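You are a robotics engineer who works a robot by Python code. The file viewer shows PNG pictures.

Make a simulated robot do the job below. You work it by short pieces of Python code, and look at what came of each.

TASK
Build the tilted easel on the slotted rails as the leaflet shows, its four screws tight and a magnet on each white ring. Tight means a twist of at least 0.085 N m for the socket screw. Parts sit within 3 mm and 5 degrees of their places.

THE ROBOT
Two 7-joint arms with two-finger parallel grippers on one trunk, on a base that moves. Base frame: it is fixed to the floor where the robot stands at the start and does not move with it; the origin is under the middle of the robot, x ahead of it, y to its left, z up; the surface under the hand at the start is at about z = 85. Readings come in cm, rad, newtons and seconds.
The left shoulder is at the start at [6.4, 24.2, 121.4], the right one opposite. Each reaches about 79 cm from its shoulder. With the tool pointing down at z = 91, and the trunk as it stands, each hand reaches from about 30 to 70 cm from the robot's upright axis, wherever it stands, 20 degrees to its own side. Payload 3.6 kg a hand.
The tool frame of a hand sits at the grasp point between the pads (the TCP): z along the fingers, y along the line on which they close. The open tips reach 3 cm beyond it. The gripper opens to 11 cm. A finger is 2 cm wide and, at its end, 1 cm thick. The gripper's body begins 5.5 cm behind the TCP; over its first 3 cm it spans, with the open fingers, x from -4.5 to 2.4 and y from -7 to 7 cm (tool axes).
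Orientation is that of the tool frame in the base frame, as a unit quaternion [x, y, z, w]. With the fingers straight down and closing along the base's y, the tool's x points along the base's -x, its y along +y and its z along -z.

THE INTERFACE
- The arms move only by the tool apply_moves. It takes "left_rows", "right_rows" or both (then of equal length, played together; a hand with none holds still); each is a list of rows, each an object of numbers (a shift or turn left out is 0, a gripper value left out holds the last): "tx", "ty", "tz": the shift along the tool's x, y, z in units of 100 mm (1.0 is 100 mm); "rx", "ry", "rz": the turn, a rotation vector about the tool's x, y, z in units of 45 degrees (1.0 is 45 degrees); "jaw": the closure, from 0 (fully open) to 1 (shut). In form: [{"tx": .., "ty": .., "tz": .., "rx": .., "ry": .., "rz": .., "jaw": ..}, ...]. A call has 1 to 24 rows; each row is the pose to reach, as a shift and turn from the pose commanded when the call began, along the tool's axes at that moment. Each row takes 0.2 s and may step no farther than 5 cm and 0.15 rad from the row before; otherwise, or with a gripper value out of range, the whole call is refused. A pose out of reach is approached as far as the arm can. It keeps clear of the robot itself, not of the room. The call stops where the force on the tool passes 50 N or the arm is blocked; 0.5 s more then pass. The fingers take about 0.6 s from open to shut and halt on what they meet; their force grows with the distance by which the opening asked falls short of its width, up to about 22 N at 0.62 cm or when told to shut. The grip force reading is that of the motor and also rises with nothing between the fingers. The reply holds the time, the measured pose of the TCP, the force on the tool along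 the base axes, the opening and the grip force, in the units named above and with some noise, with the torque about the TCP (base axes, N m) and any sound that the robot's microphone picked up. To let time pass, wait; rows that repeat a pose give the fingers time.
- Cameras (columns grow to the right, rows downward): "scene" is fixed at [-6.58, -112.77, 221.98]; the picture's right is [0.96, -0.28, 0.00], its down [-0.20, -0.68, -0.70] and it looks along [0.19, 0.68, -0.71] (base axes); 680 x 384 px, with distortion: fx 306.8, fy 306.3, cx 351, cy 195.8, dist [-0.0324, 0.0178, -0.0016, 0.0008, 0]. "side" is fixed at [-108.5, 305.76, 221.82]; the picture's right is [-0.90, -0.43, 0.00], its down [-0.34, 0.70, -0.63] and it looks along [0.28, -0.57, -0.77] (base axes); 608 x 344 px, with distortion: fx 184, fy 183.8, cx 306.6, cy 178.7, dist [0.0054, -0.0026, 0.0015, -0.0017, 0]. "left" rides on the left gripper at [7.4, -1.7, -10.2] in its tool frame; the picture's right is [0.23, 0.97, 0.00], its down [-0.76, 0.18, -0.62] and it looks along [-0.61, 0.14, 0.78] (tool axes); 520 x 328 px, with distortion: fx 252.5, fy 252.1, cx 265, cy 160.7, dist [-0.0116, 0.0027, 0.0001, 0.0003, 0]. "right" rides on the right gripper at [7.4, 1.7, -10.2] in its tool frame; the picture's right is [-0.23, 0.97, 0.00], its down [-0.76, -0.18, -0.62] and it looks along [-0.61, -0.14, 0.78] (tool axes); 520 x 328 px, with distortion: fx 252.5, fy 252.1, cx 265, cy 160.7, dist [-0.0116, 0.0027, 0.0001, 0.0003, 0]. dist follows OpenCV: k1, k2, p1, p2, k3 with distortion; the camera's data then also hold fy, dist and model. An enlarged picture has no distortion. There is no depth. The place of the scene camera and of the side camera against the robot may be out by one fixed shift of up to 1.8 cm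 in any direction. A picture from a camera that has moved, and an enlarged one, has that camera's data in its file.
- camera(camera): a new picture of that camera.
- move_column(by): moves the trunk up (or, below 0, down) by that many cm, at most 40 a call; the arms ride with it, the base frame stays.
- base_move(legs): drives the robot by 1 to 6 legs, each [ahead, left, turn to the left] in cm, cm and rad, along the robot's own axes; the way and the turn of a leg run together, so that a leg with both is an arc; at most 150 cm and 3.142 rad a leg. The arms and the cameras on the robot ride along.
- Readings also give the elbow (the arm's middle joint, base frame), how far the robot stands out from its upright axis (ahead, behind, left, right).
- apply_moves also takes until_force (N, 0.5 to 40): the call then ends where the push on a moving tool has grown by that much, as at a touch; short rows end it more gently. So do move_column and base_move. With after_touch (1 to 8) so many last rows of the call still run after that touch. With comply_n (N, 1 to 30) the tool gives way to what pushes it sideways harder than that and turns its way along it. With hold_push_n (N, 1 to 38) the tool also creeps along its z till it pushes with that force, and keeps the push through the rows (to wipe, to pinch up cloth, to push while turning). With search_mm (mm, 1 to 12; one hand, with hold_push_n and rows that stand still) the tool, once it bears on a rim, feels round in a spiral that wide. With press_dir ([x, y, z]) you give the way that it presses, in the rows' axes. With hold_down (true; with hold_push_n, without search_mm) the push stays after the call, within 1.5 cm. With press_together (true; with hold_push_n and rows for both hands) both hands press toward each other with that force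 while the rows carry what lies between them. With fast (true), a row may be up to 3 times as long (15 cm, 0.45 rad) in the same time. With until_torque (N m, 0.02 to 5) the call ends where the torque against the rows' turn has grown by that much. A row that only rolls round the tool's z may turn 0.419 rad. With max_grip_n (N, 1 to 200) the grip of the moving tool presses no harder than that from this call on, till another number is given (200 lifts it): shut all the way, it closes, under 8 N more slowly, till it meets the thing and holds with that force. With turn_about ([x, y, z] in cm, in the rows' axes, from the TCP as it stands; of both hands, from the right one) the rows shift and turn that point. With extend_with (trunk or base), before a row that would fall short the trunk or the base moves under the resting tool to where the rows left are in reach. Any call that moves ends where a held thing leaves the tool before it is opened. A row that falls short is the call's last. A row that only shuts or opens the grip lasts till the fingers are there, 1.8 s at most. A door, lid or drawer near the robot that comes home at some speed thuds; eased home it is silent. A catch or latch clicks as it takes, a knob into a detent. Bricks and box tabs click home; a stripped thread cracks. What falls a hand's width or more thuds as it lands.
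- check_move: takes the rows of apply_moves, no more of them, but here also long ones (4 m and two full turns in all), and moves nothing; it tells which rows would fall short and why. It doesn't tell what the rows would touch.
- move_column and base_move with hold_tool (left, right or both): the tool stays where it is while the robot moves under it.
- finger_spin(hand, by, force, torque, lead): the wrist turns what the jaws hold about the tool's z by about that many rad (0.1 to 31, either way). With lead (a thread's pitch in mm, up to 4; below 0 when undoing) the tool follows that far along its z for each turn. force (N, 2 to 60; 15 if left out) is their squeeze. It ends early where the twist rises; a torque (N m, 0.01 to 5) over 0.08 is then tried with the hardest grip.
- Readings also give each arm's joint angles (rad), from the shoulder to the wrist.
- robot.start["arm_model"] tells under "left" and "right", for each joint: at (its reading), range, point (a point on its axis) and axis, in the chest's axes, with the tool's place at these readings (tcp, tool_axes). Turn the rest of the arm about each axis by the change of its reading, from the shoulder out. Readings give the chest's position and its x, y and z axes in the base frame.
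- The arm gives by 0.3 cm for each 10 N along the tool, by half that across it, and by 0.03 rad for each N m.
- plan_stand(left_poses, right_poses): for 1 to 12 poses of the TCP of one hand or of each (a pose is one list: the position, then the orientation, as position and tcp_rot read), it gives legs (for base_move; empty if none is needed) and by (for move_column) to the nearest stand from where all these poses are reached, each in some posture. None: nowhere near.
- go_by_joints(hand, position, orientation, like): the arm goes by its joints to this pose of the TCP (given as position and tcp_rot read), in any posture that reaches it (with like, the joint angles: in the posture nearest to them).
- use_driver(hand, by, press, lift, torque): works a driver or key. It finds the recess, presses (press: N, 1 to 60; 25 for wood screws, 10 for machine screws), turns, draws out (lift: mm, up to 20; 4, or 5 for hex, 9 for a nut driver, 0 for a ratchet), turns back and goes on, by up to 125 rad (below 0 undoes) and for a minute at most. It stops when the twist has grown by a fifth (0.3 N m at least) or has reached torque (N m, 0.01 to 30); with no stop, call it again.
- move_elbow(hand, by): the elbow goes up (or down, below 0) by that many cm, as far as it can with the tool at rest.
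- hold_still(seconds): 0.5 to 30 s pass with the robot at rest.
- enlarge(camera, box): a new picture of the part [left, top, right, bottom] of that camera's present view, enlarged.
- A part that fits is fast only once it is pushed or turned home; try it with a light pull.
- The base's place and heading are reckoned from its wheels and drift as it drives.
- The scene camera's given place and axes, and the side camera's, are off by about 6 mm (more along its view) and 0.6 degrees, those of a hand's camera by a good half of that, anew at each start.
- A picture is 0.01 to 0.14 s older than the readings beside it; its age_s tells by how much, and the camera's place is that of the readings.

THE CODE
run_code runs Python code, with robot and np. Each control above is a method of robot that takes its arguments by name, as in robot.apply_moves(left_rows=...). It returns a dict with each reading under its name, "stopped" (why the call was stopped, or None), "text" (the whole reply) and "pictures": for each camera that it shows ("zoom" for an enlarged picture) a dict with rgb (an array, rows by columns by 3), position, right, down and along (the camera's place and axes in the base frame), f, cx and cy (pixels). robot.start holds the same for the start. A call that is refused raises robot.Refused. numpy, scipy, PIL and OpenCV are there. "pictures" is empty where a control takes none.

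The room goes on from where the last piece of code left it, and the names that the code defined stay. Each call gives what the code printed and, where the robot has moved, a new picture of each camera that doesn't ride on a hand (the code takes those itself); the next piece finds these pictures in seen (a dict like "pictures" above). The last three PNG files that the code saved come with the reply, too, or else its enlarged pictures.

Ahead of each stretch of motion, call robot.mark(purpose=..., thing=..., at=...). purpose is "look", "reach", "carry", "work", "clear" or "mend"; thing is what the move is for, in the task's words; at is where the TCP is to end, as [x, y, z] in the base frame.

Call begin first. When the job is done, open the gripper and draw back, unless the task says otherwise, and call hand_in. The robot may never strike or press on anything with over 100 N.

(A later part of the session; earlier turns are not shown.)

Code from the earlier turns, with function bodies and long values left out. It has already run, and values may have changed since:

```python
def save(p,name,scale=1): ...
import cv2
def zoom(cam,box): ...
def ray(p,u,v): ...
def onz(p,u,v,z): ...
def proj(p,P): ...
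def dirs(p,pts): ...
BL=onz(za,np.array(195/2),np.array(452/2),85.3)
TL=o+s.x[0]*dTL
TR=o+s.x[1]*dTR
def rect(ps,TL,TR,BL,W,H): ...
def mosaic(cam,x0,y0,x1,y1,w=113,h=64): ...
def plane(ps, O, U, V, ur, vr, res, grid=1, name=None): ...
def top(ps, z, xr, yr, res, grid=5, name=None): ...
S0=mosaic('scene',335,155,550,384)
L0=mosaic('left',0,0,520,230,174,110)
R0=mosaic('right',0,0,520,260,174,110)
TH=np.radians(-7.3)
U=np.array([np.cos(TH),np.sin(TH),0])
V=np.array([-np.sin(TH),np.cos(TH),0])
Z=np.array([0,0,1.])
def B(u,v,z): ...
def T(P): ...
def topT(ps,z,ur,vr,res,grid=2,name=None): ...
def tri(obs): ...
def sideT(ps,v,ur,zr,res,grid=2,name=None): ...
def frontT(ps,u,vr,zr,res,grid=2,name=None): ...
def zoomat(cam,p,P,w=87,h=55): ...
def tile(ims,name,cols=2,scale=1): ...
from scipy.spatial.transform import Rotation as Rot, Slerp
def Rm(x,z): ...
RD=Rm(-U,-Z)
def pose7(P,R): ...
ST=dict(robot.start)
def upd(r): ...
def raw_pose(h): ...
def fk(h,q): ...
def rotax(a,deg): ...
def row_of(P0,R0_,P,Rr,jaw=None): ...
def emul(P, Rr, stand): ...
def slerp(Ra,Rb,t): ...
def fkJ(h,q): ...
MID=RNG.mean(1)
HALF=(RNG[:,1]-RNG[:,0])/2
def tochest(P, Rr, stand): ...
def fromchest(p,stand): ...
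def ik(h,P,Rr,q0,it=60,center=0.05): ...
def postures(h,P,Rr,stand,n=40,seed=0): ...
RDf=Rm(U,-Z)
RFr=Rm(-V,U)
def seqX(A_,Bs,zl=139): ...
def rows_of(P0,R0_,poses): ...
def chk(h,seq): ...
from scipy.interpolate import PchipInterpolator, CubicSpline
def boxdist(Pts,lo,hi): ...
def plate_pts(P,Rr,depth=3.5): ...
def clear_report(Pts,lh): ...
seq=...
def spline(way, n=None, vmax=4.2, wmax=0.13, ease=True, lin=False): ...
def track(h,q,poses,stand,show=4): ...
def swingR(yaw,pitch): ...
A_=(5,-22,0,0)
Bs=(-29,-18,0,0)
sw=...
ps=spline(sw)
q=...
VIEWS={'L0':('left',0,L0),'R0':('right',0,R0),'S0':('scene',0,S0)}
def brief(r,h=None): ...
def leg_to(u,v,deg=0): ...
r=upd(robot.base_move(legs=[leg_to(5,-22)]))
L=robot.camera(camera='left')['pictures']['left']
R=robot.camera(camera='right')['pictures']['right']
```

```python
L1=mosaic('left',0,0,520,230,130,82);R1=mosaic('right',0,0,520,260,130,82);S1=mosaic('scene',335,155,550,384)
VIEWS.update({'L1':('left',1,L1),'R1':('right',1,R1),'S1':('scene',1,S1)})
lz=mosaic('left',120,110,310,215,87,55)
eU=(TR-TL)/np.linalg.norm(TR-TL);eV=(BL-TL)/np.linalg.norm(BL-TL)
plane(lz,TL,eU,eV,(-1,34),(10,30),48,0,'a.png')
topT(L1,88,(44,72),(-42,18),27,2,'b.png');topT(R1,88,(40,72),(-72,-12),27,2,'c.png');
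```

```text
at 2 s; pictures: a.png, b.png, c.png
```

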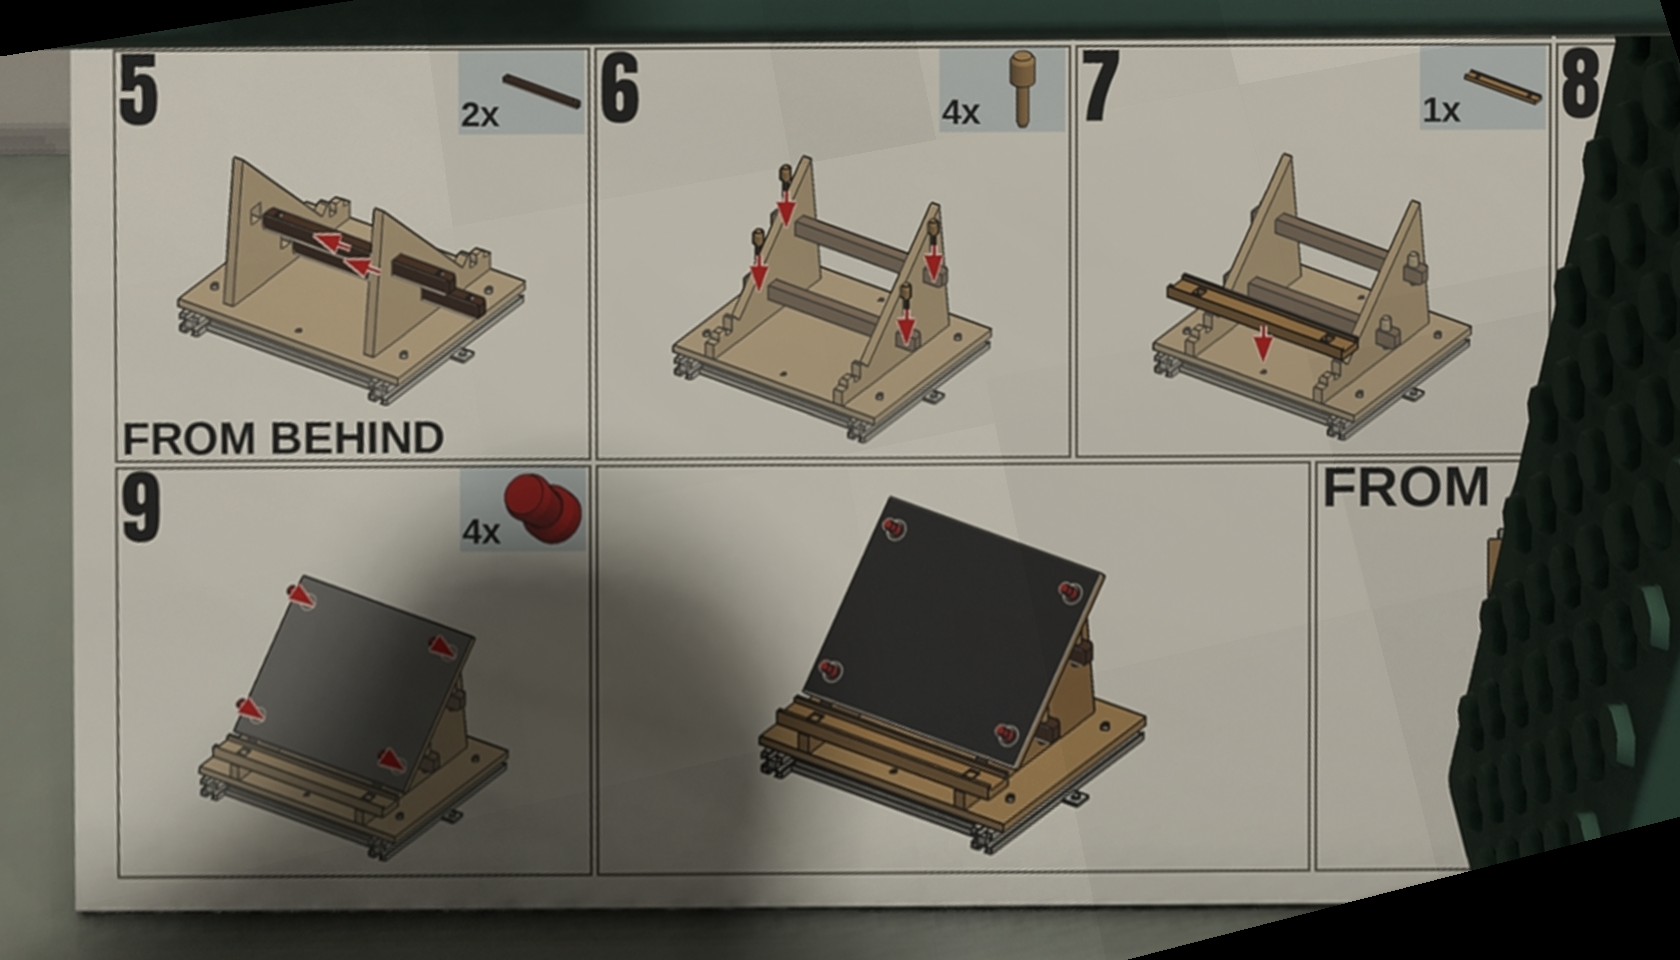

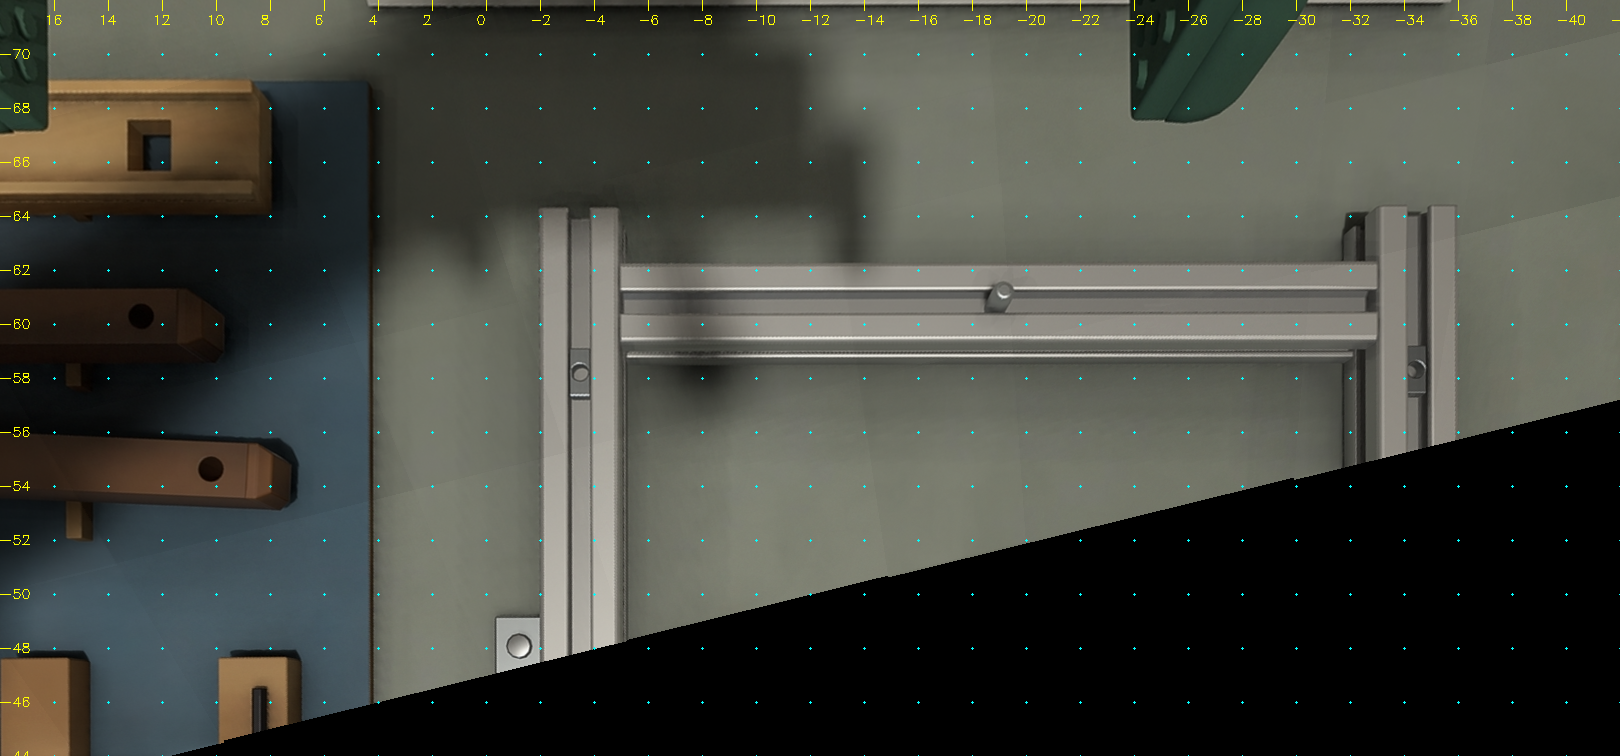

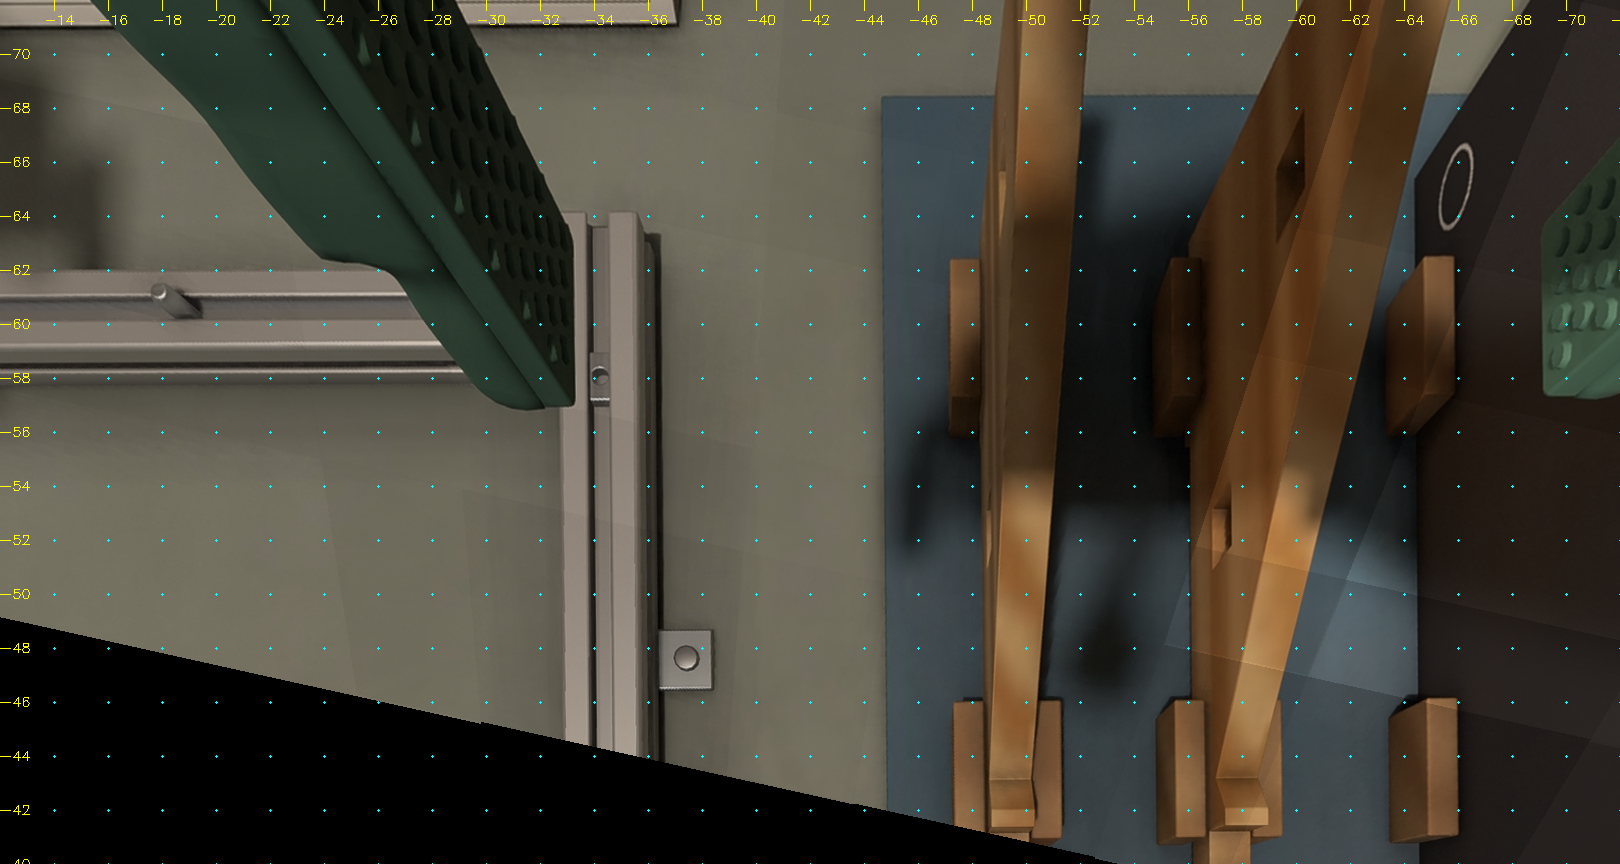

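```python
Ppre=B(50.4,-73.5,123.5)
x,y,hd=ST['robot x, y, heading'];stand=(*T(np.array([x,y,0.]))[:2],np.degrees(hd-TH),0)
q,e=ik('right',*tochest(Ppre,RD,stand),[2.0,1.3,-1.8,1.3,2.4,-2.3,0.9],80,0.3);print(q.round(2),e)
r=upd(robot.go_by_joints(hand='right',position=list(map(float,Ppre)),orientation=list(map(float,Rot.from_matrix(RD).as_quat())),like=list(map(float,q))));brief(r)
R=robot.camera(camera='right')['pictures']['right'];save(R,'a.png',2)
R2=mosaic('right',0,0,520,260,130,82);VIEWS['R2']=('right',1,R2)
```

```text
[ 2.48  1.14 -2.01  1.25  2.78 -2.52  1.08] 4.819499050541896e-16
t=8.5
  stopped=None
  left T[ 51.93  -8.64 124.44] z[-0.002 -0.    -1.   ] x[-1.    -0.011  0.002] F[ 0.2  0.  -0.3] M[ 0.   -0.01  0.01] w=10.98 g=0.1 q=[ 2.31  0.47 -1.74  1.51  2.85 -2.14  1.78]
  right T[ 50.39 -73.49 123.5 ] z[-0.     0.002 -1.   ] x[-1.    -0.001  0.   ] F[ 0.2  0.1 -0.1] M[-0.04 -0.01 -0.01] w=11.01 g=0.0 q=[ 2.51  1.13 -2.05  1.24  2.79 -2.52  1.08]
at 9 s; pictures: scene, side, a.png
```

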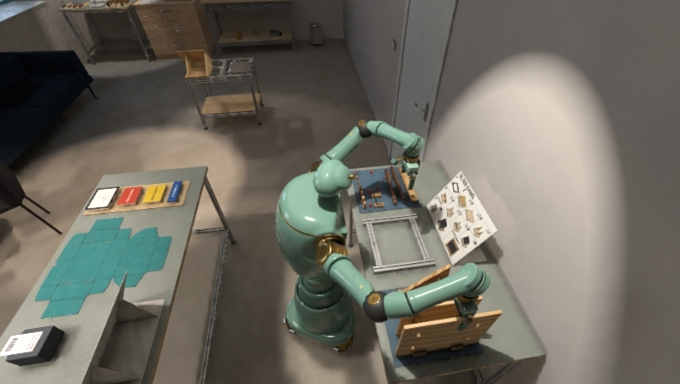

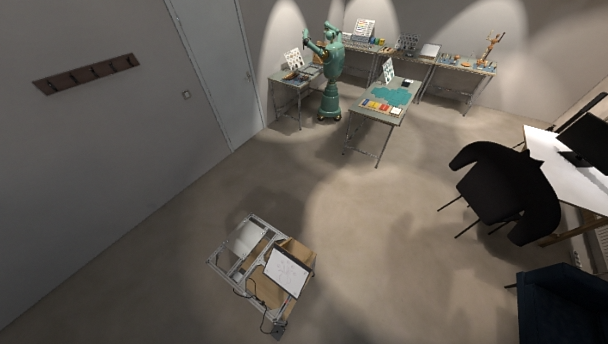

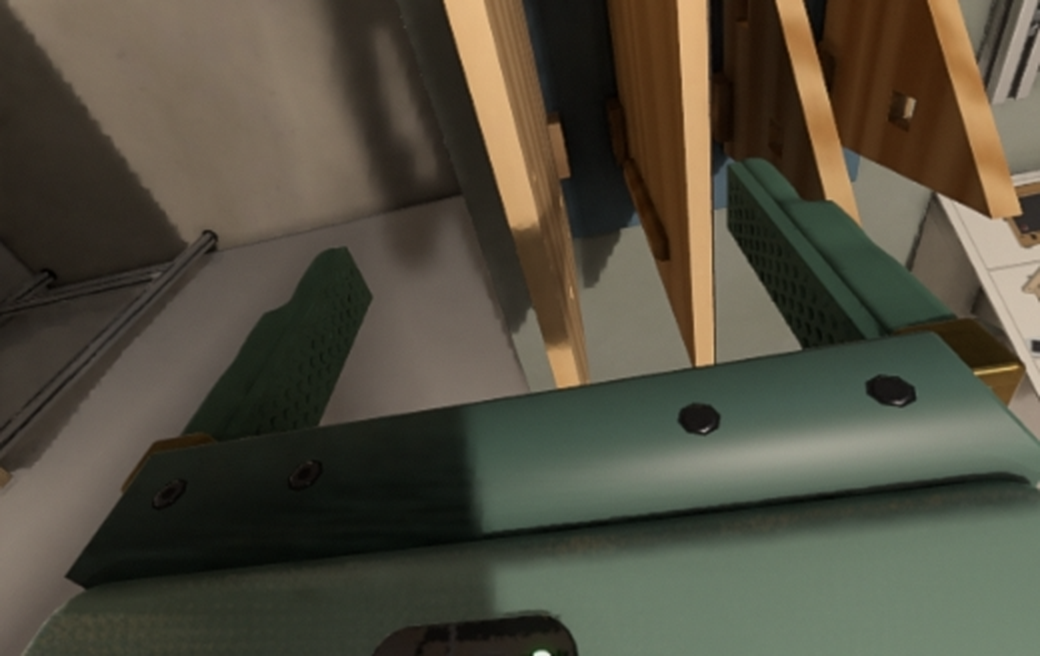

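```python
def gam(im,g=0.55): return (255*(im/255.)**g).astype(np.uint8)
def tool_of(h):
    return raw_pose(h)
FV={}
ims=[]
for h in('left','right'):
    P,Rr=raw_pose(h);p=robot.camera(camera=h)['pictures'][h]
    ps=[]
    for s in(-1,1):
        for zz in(2.5,0,-2.5):
            ps.append(zoomat(h,p,P+Rr@np.array([0.3,s*5.6,zz])))
    FV[h]=(ps,P,Rr,ST[h+'_grip_width'])
    print(h,Rr.T@(ps[0]['position']-P),Rr.T@ps[0]['right'],Rr.T@ps[0]['along'])
    for yr in((-7.5,-3.5),(3.5,7.5)):
        ims.append(gam(plane(ps,P+Rr[:,0]*1.0,Rr[:,1],Rr[:,2],yr,(4,-5),100,1)))
tile(ims,'a.png',4)
```

```text
left [  7.38034683  -1.89653318 -10.18505977] [0.22704955 0.97395504 0.00174043] [-0.60750858  0.14022775  0.78187194]
right [  7.2478061    1.68238874 -10.24574911] [-0.22682444  0.97395403  0.00141549] [-0.60517334 -0.1420903   0.78324169]
at 9 s; pictures: a.png
```

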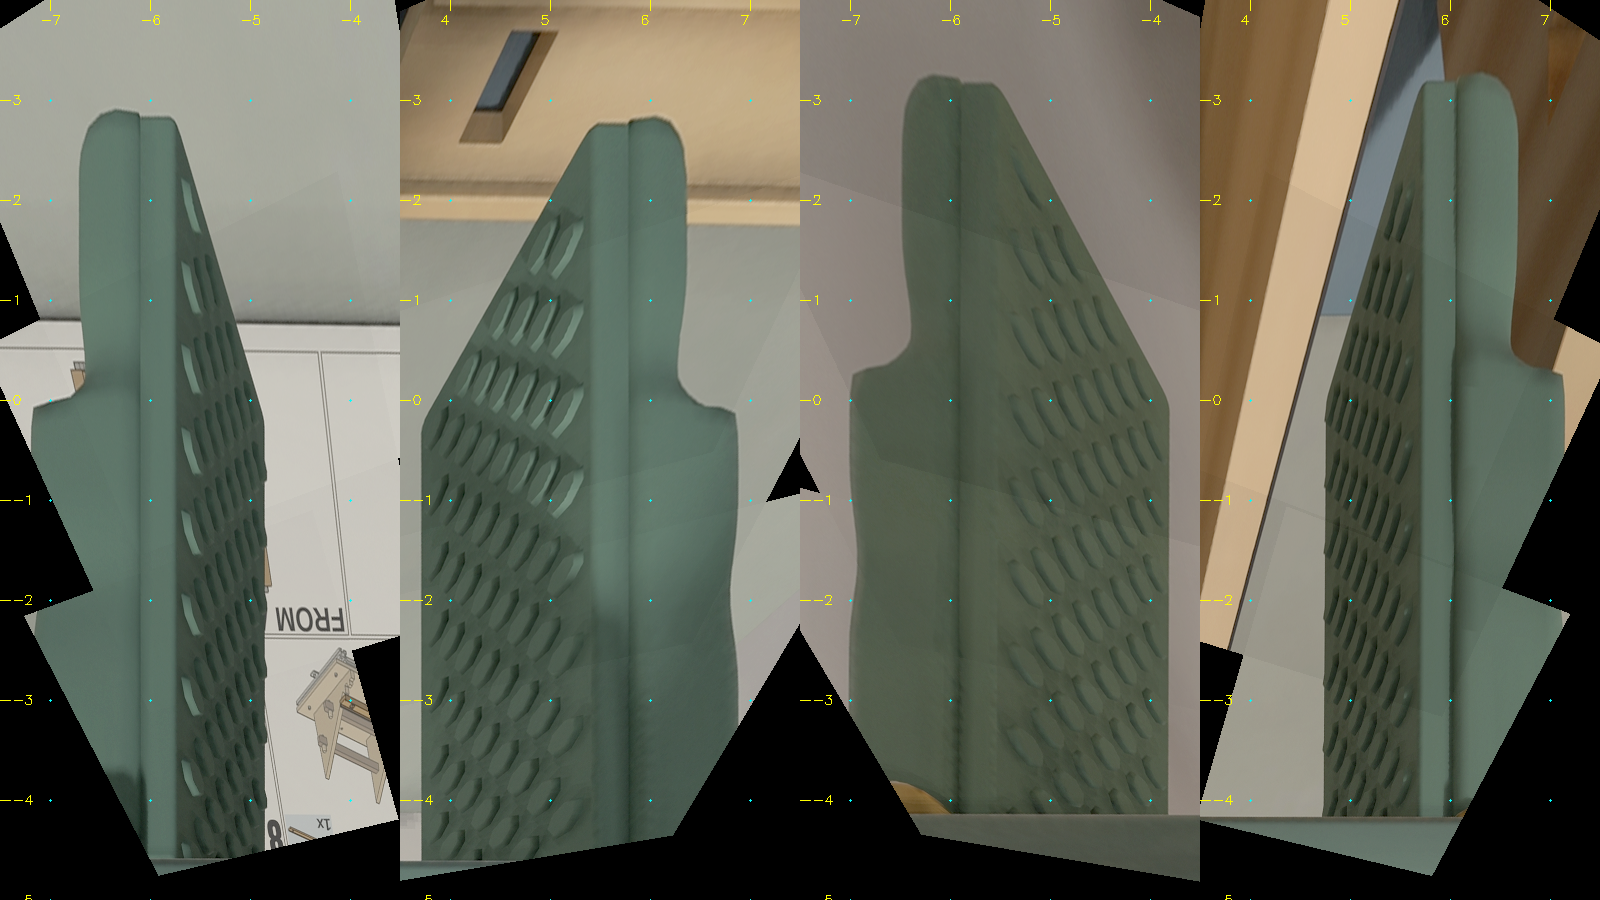

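```python
for k in(L1[0],FV['left'][0][0]): print(k['position'],k['right'],k['along'])
import time
for i in range(3):
    p=robot.camera(camera='left')['pictures']['left'];print(p['position'],p['right'],p['along'],p['age_s']);time.sleep(0.3)
print(ST['left_position'],ST['left_tcp_rot'])
for i in range(3):
    r=robot.check_move(left_rows=[dict(tz=0.01)]);print(r['text'])
```

```text
[ 42.94 -15.88 134.62] [-0.1134  0.9935 -0.0022] [ 0.6188  0.0689 -0.7825]
[ 42.88 -16.2  134.64] [-0.1127  0.9937 -0.0014] [ 0.6181  0.069  -0.7831]
[ 42.88 -16.2  134.64] [-0.1127  0.9937 -0.0014] [ 0.6181  0.069  -0.7831] 0.075
[ 42.88 -16.2  134.64] [-0.1127  0.9937 -0.0014] [ 0.6181  0.069  -0.7831] 0.075
[ 42.88 -16.2  134.64] [-0.1127  0.9937 -0.0014] [ 0.6181  0.069  -0.7831] 0.075
[50.41, -15.17, 124.44] [0.058, 0.998, 0.0, -0.001]
every row is in reach
every row is in reach
every row is in reach
at 9 s; pictures: scene, side
```

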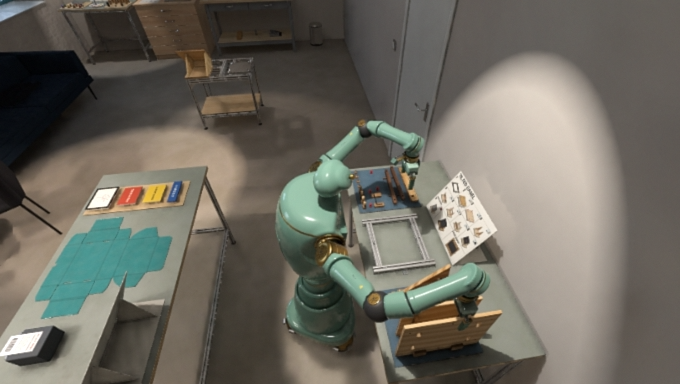

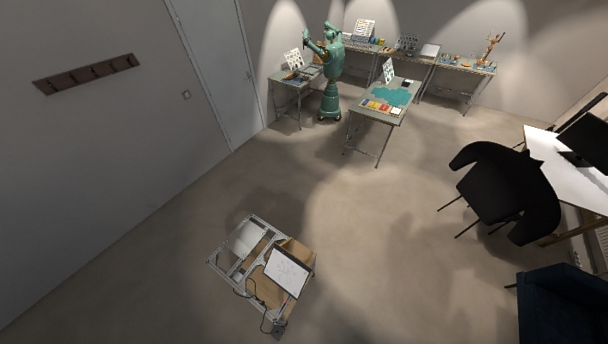

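```python
L2=mosaic('left',0,0,520,230,130,82);VIEWS['L2']=('left',1,L2)
def shift(a,b):
    a=cv2.cvtColor(a,cv2.COLOR_RGB2GRAY).astype(np.float32);b=cv2.cvtColor(b,cv2.COLOR_RGB2GRAY).astype(np.float32)
    w=cv2.createHanningWindow(a.shape[::-1],cv2.CV_32F)
    return cv2.phaseCorrelate(a,b,w)
for (ur,vr) in(((56,66),(-9,1)),((56,66),(-38,-29)),((52,63),(6,16))):
    a=topT(L1,88,ur,vr,50,0);b=topT(L2,88,ur,vr,50,0);s,c=shift(a,b);print('dv %.3f du %.3f'%(-s[0]/50,-s[1]/50),c)
print(shift(L1[1]['rgb'],L2[1]['rgb']),L1[1]['f'])
```

```text
dv -0.254 du -0.058 0.8785286843261719
dv -0.233 du -0.090 1.0323700417412651
dv -0.249 du -0.051 0.8767810748418172
((1.4423316685967507, 0.460773440190394), 0.9018951456831316) 991.3
at 9 s; pictures: 217_zoom.png, 218_zoom.png, 219_zoom.png
```

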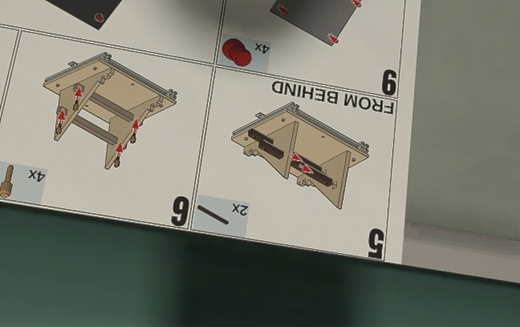

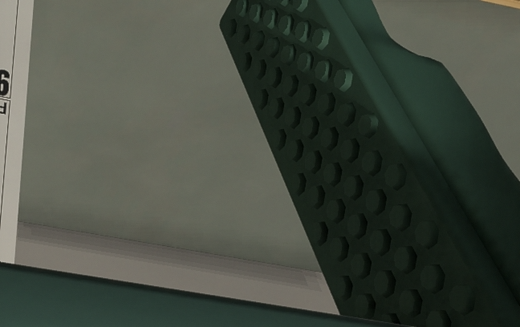

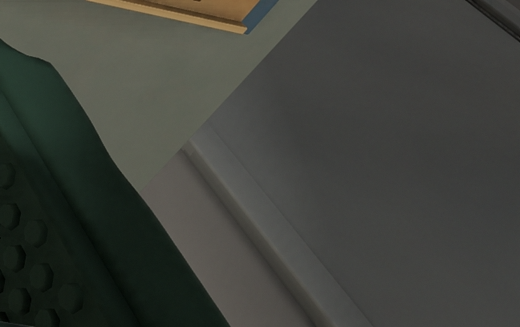

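```python
a=topT(R2,115.5,(40,70),(-80,-60),25,1);b=topT(S1,115.5,(28,72),(-80,-60),25,1)
c=sideT(R1,-73.3,(40,66),(104,120),40,1,'b.png')
tile([a,b],'a.png',2)
print(T(R1[0]['position']),T(R2[0]['position']))
```

```text
[ 37.12147077 -46.3589399  130.81      ] [ 43.138105  -71.8409848 133.75     ]
at 9 s; pictures: b.png, a.png
```

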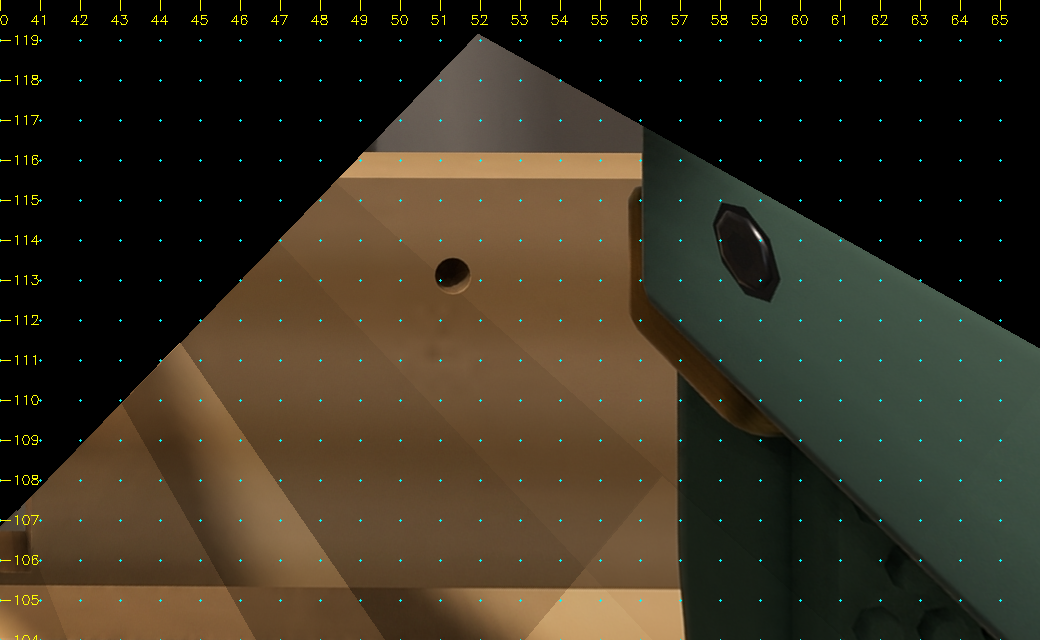

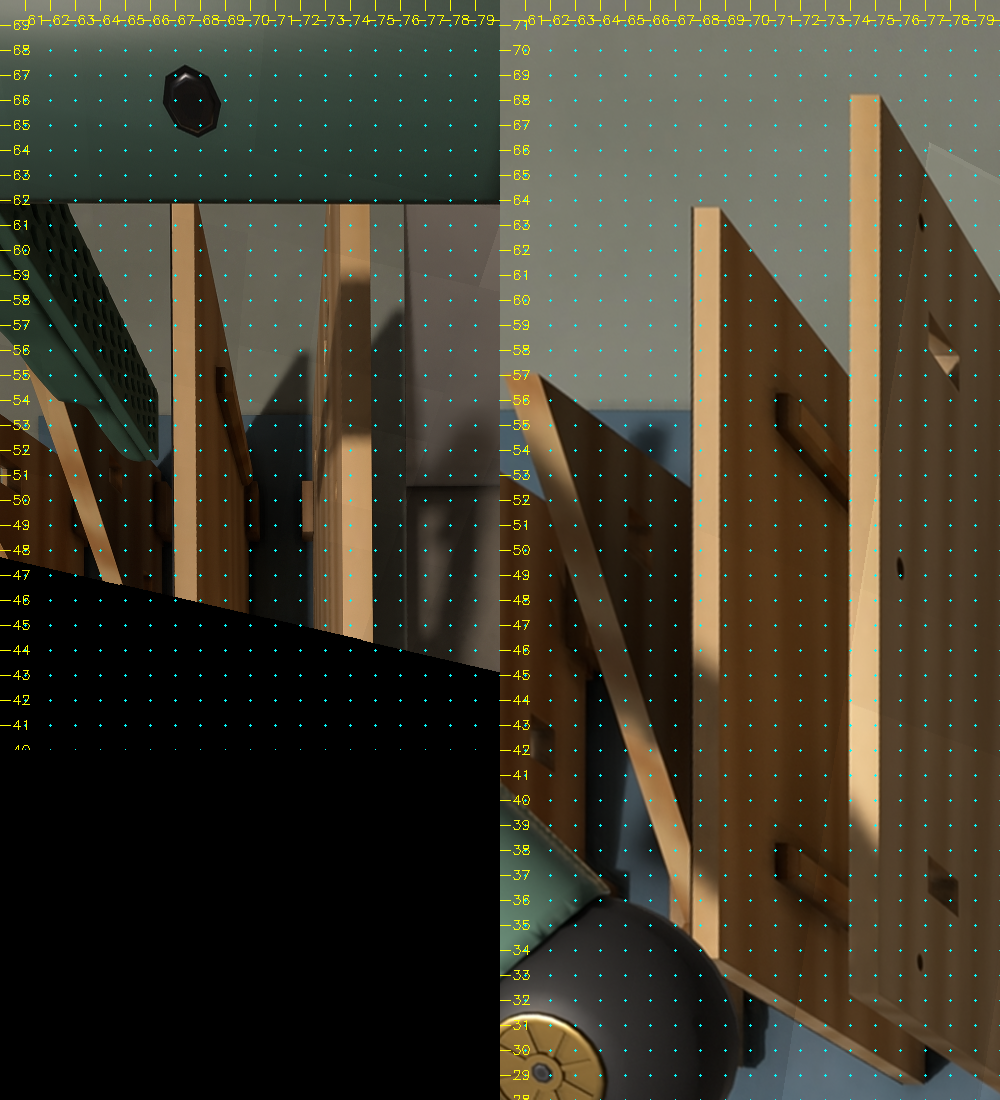

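```python
O_=np.zeros(3)
def B(u,v,z): return O_+u*U+v*V+z*Z
def Tv(P): P=np.asarray(P,float);return np.stack([P@U,P@V,P[...,2]],-1)
def T(P): return Tv(np.asarray(P,float)-O_)
def topT(ps,z,ur,vr,res,grid=2,name=None): return plane(ps,O_+Z*z,V,U,(vr[1],vr[0]),(ur[1],ur[0]),res,grid,name)
def sideT(ps,v,ur,zr,res,grid=2,name=None): return plane(ps,O_+V*v,U,Z,ur,(zr[1],zr[0]),res,grid,name)
def frontT(ps,u,vr,zr,res,grid=2,name=None): return plane(ps,O_+U*u,V,Z,(vr[1],vr[0]),(zr[1],zr[0]),res,grid,name)
def brief(r,h=None):
    out=['t=%.1f stopped=%s'%(r.get('time_s',-1),r['stopped'])]
    for k in(['left','right'] if h is None else [h]):
        P=np.array(r[k+'_position']);Rr=Rot.from_quat(r[k+'_tcp_rot']).as_matrix()
        out.append('%s T%s z%s x%s F%s M%s w=%.2f g=%.1f q=%s'%(k,T(P).round(2),Tv(Rr[:,2]).round(3),Tv(Rr[:,0]).round(3),Tv(np.array(r[k+'_wrist_force'])).round(1),Tv(np.array(r[k+'_torque'])).round(2),r[k+'_grip_width'],r[k+'_grasp_force'],np.round(r[k+'_joint angles'],2)))
    known=set(robot.start.keys())
    for k,v in r.items():
        if k not in known: out.append('%s: %s'%(k,v))
    print('\n  '.join(out))
np.set_printoptions(suppress=True,linewidth=200)
EST={h:raw_pose(h) for h in('left','right')};JAW={'left':0.,'right':0.}
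def blend(h,P,Rr,k):
    P0,R0_=EST[h];EST[h]=(P0+k*(P-P0),slerp(R0_,Rr,k))
def resync(hs=('left','right')):
    for h in hs: EST[h]=raw_pose(h)
def jw(w): return float(np.clip(1-w/11.0,0,1))
def run(pl,quiet=False,**kw):
    # pl: dict hand -> list of poses (equal length)
    n=len(next(iter(pl.values())));k=0;nch=int(np.ceil(n/24));sz=int(np.ceil(n/nch))
    while k<n:
        args={h+'_rows':rows_of(*EST[h],pl[h][k:k+sz]) for h in pl}
        r=upd(robot.apply_moves(**args,**kw))
        odd=r['stopped'] is not None or any(a in kw for a in('hold_push_n','comply_n','search_mm'))
        for h in pl:
            last=pl[h][k:k+sz][-1]
            if len(last)>2 and last[2] is not None: JAW[h]=last[2]
            P,Rr=raw_pose(h)
            if odd or np.linalg.norm(P-last[0])>0.6: EST[h]=(P,Rr)
            else:
                dist=np.linalg.norm(EST[h][0]-last[0]);EST[h]=(last[0],last[1]);blend(h,P,Rr,0.15 if dist<3 else 0.4)
        for h in EST:
            if h not in pl: blend(h,*raw_pose(h),0.15)
        if r['stopped'] is not None: break
        k+=sz
    if not quiet: brief(r,next(iter(pl)) if len(pl)==1 else None)
    return r
def path(h,way,**kw): return spline([(EST[h][0],EST[h][1],JAW[h])]+list(way),**kw)
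def go(h,way,n=None,vmax=4.2,wmax=0.13,ease=True,lin=False,check=False,**kw):
    ps=path(h,way,n=n,vmax=vmax,wmax=wmax,ease=ease,lin=lin)
    if check:
        c=dry(h,ps)
        if 'every row' not in c: print('NOT RUN:',c);return None
    return run({h:ps},**kw)
def dry(h,ps):
    if len(ps)>24: ps=[ps[i] for i in np.unique(np.linspace(0,len(ps)-1,24).round().astype(int))]
    return robot.check_move(**{h+'_rows':rows_of(*EST[h],[(p[0],p[1]) for p in ps])})['text']
def grip(h,w,**kw):
    P,Rr=EST[h];return run({h:[(P,Rr,jw(w))]},**kw)
def mark(p,thing,P): robot.mark(purpose=p,thing=thing,at=[float(a) for a in P])
def emul(P,Rr,stand):
    x,y,hd=ST['robot x, y, heading']
    S=B(stand[0],stand[1],stand[3] if len(stand)>3 else 0);Q=rotax(Z,np.degrees(hd-TH)-stand[2])
    return np.array([x,y,0])+Q@(P-S),Q@Rr
def cur_stand():
    x,y,hd=ST['robot x, y, heading'];return (*T(np.array([x,y,0.]))[:2],np.degrees(hd-TH),ST['chest position'][2]-121.69)
A_=(*cur_stand()[:3],0);Bs=(-29,-18,0,0)
sw=[(B(17.5,-70.2,119),swingR(0,0)),(B(13,-58,119),swingR(35,0)),(B(13,-43,119),swingR(70,6)),(B(17,-27,115),swingR(88,33)),(B(28,-19.5,107),swingR(90,66)),(B(36.7,-19,98),swingR(90,81))]
seq=[(B(51.5,-74.25,112),RD,A_),(B(51.5,-74.25,119),RD,A_)]+[(p,r_,Bs) for p,r_ in sw]+[(B(36.5,-19,93),swingR(90,81),Bs),(B(30.5,-19,93),swingR(90,81),Bs),(B(30.5,-19,88.6),RFr,Bs),(B(27,-19,88.6),RFr,Bs),(B(27,-19,105),RFr,Bs)]
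r=chk('right',seq)
if 'every row' in r['text']:
    Rg=rotax(Z,0.3)@RD
    mark('reach','base plate',B(51.5,-74.25,112))
    go('right',[(B(51.4,-74.2,119.5),Rg,jw(5.5)),(B(51.5,-74.25,112),Rg,jw(3.5))],vmax=2.5)
    Rq=mosaic('right',100,0,420,240,110,69);FQ=(Rq,ST['right_grip_width'])
    save(robot.camera(camera='right')['pictures']['right'],'a.png',2)
```

```text
every row is in reach
t=11.5 stopped=None
  right T[ 51.32 -74.14 111.93] z[ 0.  0. -1.] x[-1.    -0.005  0.   ] F[ 0.3 -0.8 -1.1] M[-0.01  0.02 -0.01] w=3.53 g=0.0 q=[ 2.21  1.27 -1.93  1.4   2.44 -2.14  0.86]
  right joints allow a turn about the tool's z of: [2.269, -4.014]
at 12 s; pictures: scene, side, a.png
```

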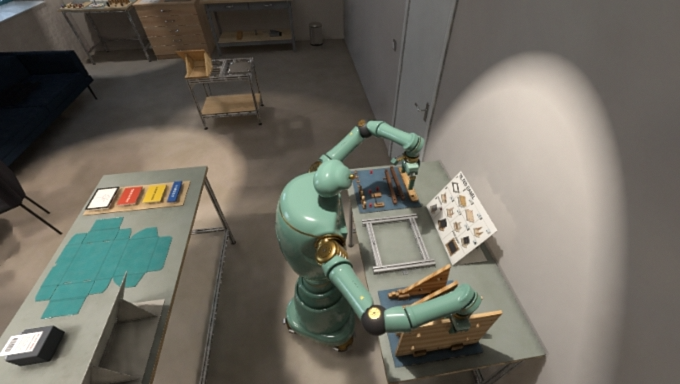

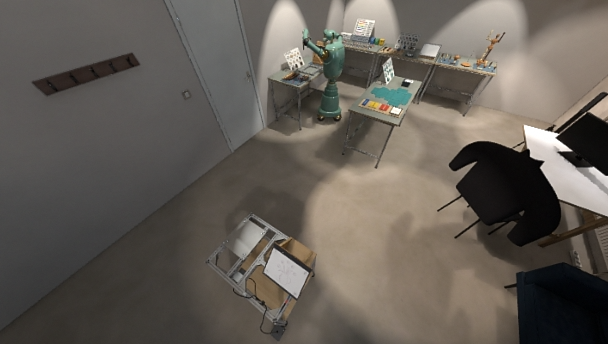

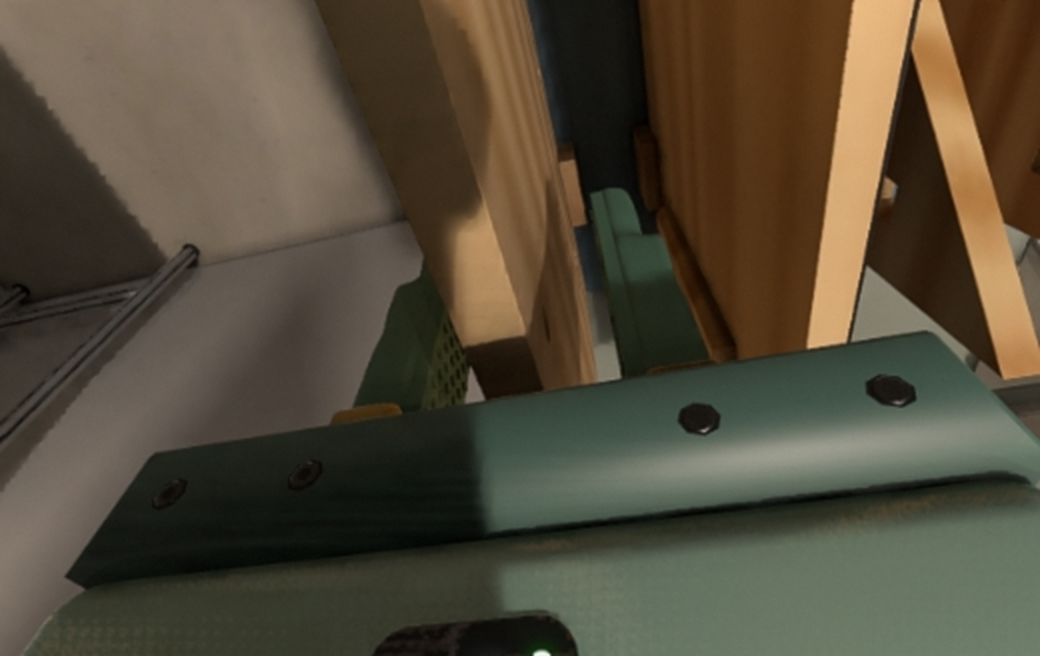

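```python
def camR(right,along):
    a=np.array(along,float);a/=np.linalg.norm(a);r_=np.array(right,float);r_-=a*(r_@a);r_/=np.linalg.norm(r_);return np.stack([r_,np.cross(a,r_),a],1)
NOM={'left':(np.array([7.4,-1.72,-10.2]),camR([0.2273,0.9738,0],[-0.6056,0.1414,0.783])),'right':(np.array([7.4,1.72,-10.2]),camR([-0.2273,0.9738,0],[-0.6056,-0.1414,0.783]))}
MNT=dict(NOM)
def setcam(ps,o,Rc): return [dict(p,position=np.array(o),right=Rc[:,0],down=Rc[:,1],along=Rc[:,2]) for p in ps]
def tp(h,ps,m=None): return setcam(ps,*(m or MNT[h]))
def wp(h,ps,pose=None):
    P,Rr=pose or EST[h];return setcam(ps,P+Rr@MNT[h][0],Rr@MNT[h][1])
def cam2tool(h,p):
    Rr=camR(p['right'],p['along'])@NOM[h][1].T;return np.array(p['position'])-Rr@NOM[h][0],Rr
X_,Y_,Z_=np.eye(3)
from scipy.ndimage import gaussian_filter1d
def edge(ps,A,Bq,n,tol=0.15,nseg=4,res=200,sig=2,sign=0):
    A=np.array(A,float);Bq=np.array(Bq,float);Ln=np.linalg.norm(Bq-A);e=(Bq-A)/Ln;n=np.array(n,float)
    im=plane(ps,A,n,e,(-tol-8/res,tol+8/res),(0,Ln),res,0).astype(float);out=[];ds=[]
    im=255*(im/255)**0.6
    for k,part in enumerate(np.array_split(im,nseg)):
        pr=np.median(part,0);g3=gaussian_filter1d(pr,sig,axis=0,order=1);g=np.linalg.norm(g3,axis=1)
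        if sign: g=g*(np.sign(g3.sum(1))==sign)
        i=8+np.argmax(g[8:-8]);den=g[i-1]-2*g[i]+g[i+1];d=i+(0.5*(g[i-1]-g[i+1])/den if den<0 else 0)
        d=-tol-8/res+d/res;out.append(A+e*Ln*(k+.5)/nseg+n*d);ds.append(d)
    return np.array(out),np.array(ds)
ims=[]
for ps,yrs in((tp('left',FV['left'][0]),((-7.5,-3.5),(3.5,7.5))),(tp('right',FV['right'][0]),((-7.5,-3.5),(3.5,7.5))),(tp('right',FQ[0]),((-4,0),(0,4)))):
    for yr in yrs: ims.append(gam(plane(ps,X_*1.0,Y_,Z_,yr,(4,-5),70,1)))
tile(ims,'a.png',6)
hs=[tp('left',L2),tp('right',R2)]
tile([gam(plane(p,X_*2.4,Y_,Z_,(-8,8),(-5,-8.5),100,1)) for p in hs],'b.png',1)
```

```text
at 12 s; pictures: a.png, b.png
```

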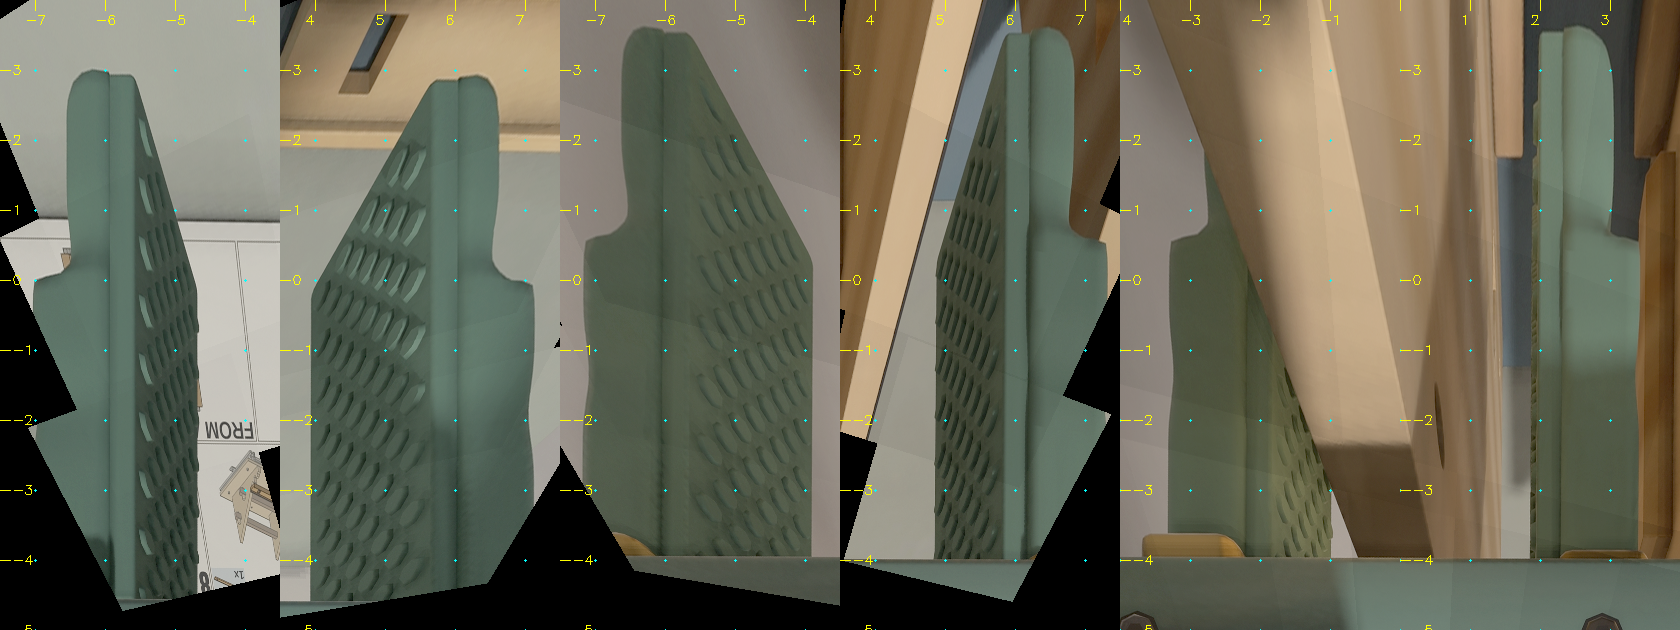

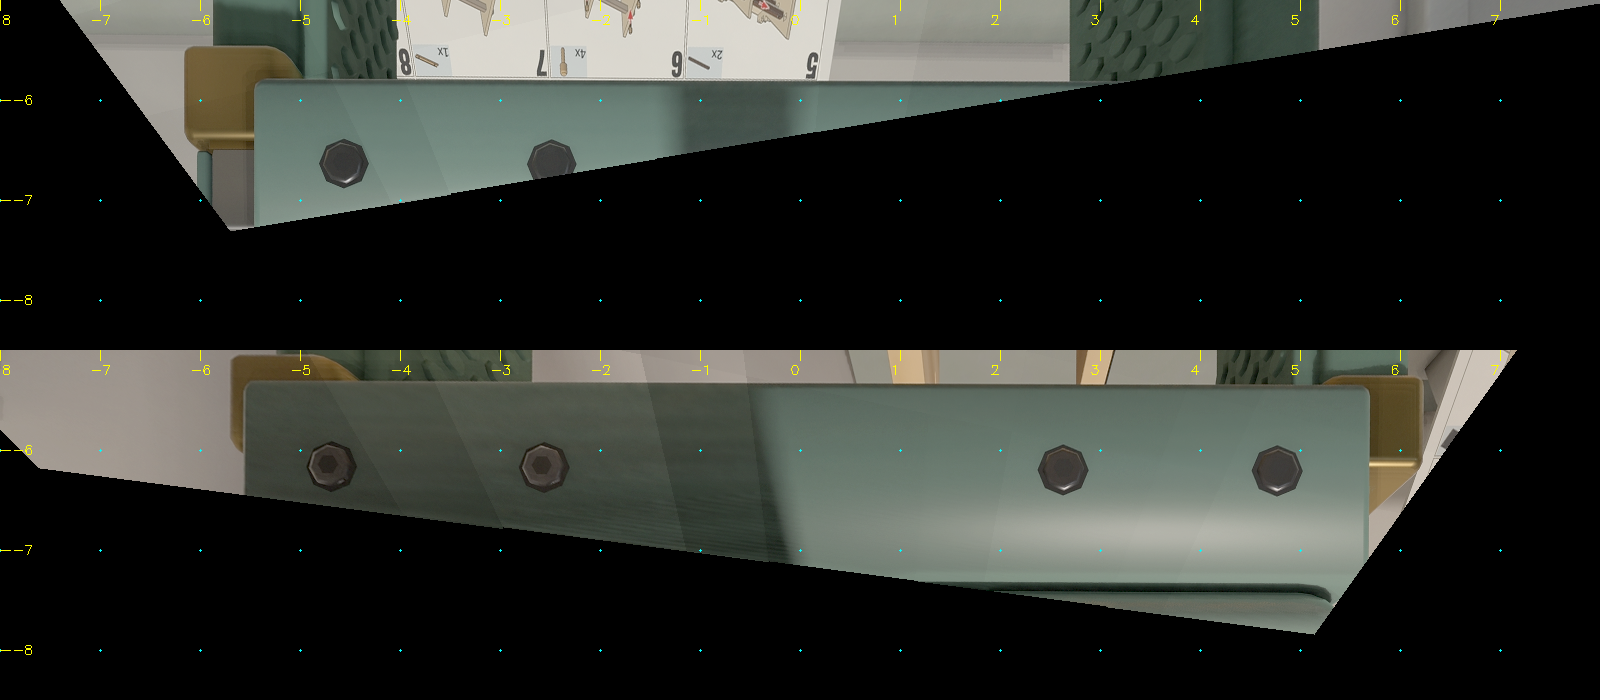

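```python
FOBS=[]  # (hand,kind,side,width,ray in camera frame)
def addf(h,ps,kind,s,w,a,b,x=1.0,tol=0.1,nseg=6,m=None,show=True,**kw):
    m=m or NOM[h]
    A=np.array([x,*a]);Bq=np.array([x,*b]);e=(Bq-A)/np.linalg.norm(Bq-A);n=np.cross(e,X_)
    pts,ds=edge(setcam(ps,*m),A,Bq,n,tol,nseg,**kw)
    if show: print(h,kind,s,ds.round(3))
    for p in pts:
        d=m[1].T@(p-m[0]);FOBS.append((h,kind,s,w,d/np.linalg.norm(d)))
pl_=FV['left'][0];pr_=FV['right'][0];pq=FQ[0]
addf('left',pl_,'near',-1,10.98,(-5.59,2.5),(-5.59,-4.2),tol=.05);addf('left',pl_,'near',1,10.98,(5.65,2.5),(5.65,-4.2),tol=.05)
addf('left',pl_,'groove',-1,10.98,(-5.95,2.5),(-5.95,-3.5),tol=.05,sign=1 if 0 else 0);addf('left',pl_,'groove',1,10.98,(6.03,2.5),(6.03,-3.5),tol=.05)
addf('left',pl_,'far',1,10.98,(3.95,-.5),(3.95,-4.2))
addf('left',pl_,'tipedge',-1,10.98,(-5.50,2.6),(-4.77,0.2));addf('left',pl_,'tipedge',1,10.98,(5.47,2.5),(4.08,0.0))
addf('left',pl_,'tip',-1,10.98,(-5.9,2.93),(-5.68,2.93),nseg=1);addf('left',pl_,'tip',1,10.98,(5.76,2.87),(5.98,2.87),nseg=1)
addf('right',pr_,'near',1,11.01,(5.85,3.2),(5.85,-3.7),tol=.05)
addf('right',pr_,'groove',-1,11.01,(-6.03,3),(-6.03,-3.2),tol=.05);addf('right',pr_,'groove',1,11.01,(6.21,3),(6.21,-3.2),tol=.05)
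addf('right',pr_,'far',-1,11.01,(-3.9,-.1),(-3.9,-3.8))
addf('right',pr_,'tipedge',-1,11.01,(-5.5,3.2),(-4.03,0.4));addf('right',pr_,'tipedge',1,11.01,(5.78,3.2),(4.95,0.45))
addf('right',pr_,'tip',-1,11.01,(-5.98,3.54),(-5.76,3.54),nseg=1);addf('right',pr_,'tip',1,11.01,(5.95,3.53),(6.15,3.53),nseg=1)
addf('right',pq,'groove',1,3.53,(2.31,3),(2.31,-3.2),tol=.05);addf('right',pq,'groove',-1,3.53,(-2.2,-.5),(-2.2,-3.2),tol=.05,nseg=3)
addf('right',pq,'tip',1,3.53,(2.07,3.55),(2.27,3.55),nseg=1)
addf('right',R2,'body',0,0,(-5,-5.33),(5,-5.35),x=2.4);addf('left',L2,'body',0,0,(-5,-5.8),(2,-5.81),x=2.4)
```

```text
left near -1 [-0.004 -0.003 -0.005 -0.006 -0.007 -0.008]
left near 1 [-0.01  -0.001  0.001  0.009  0.007  0.004]
left groove -1 [-0.016 -0.018 -0.016 -0.019 -0.017 -0.02 ]
left groove 1 [-0.     0.004  0.005  0.012  0.012  0.024]
left far 1 [0.014 0.016 0.019 0.02  0.022 0.023]
left tipedge -1 [-0.011 -0.006 -0.002  0.003  0.007  0.011]
left tipedge 1 [0.01  0.015 0.019 0.023 0.027 0.031]
left tip -1 [-0.012]
left tip 1 [-0.]
right near 1 [-0.026 -0.017 -0.008 -0.003  0.006  0.015]
right groove -1 [-0.006  0.     0.002  0.008  0.015  0.008]
right groove 1 [0.02  0.014 0.127 1.181 0.06  0.018]
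right far -1 [-0.004 -0.001  0.003  0.006  0.009  0.013]
right tipedge -1 [-0.035 -0.04  -0.045 -0.05  -0.055 -0.06 ]
right tipedge 1 [0.028 0.027 0.025 0.024 0.024 0.022]
right tip -1 [-0.003]
right tip 1 [-0.009]
right groove 1 [ 0.006 -0.006  0.035  0.037 -0.001  0.012]
right groove -1 [0.017 0.023 0.017]
right tip 1 [-0.001]
right body 0 [-0.028 -0.017 -0.014 -0.011 -0.007 -0.   ]
left body 0 [-0.02  -0.011 -0.005 -0.002 -0.002 -0.001]
at 12 s; pictures: none, as the robot has not moved
```

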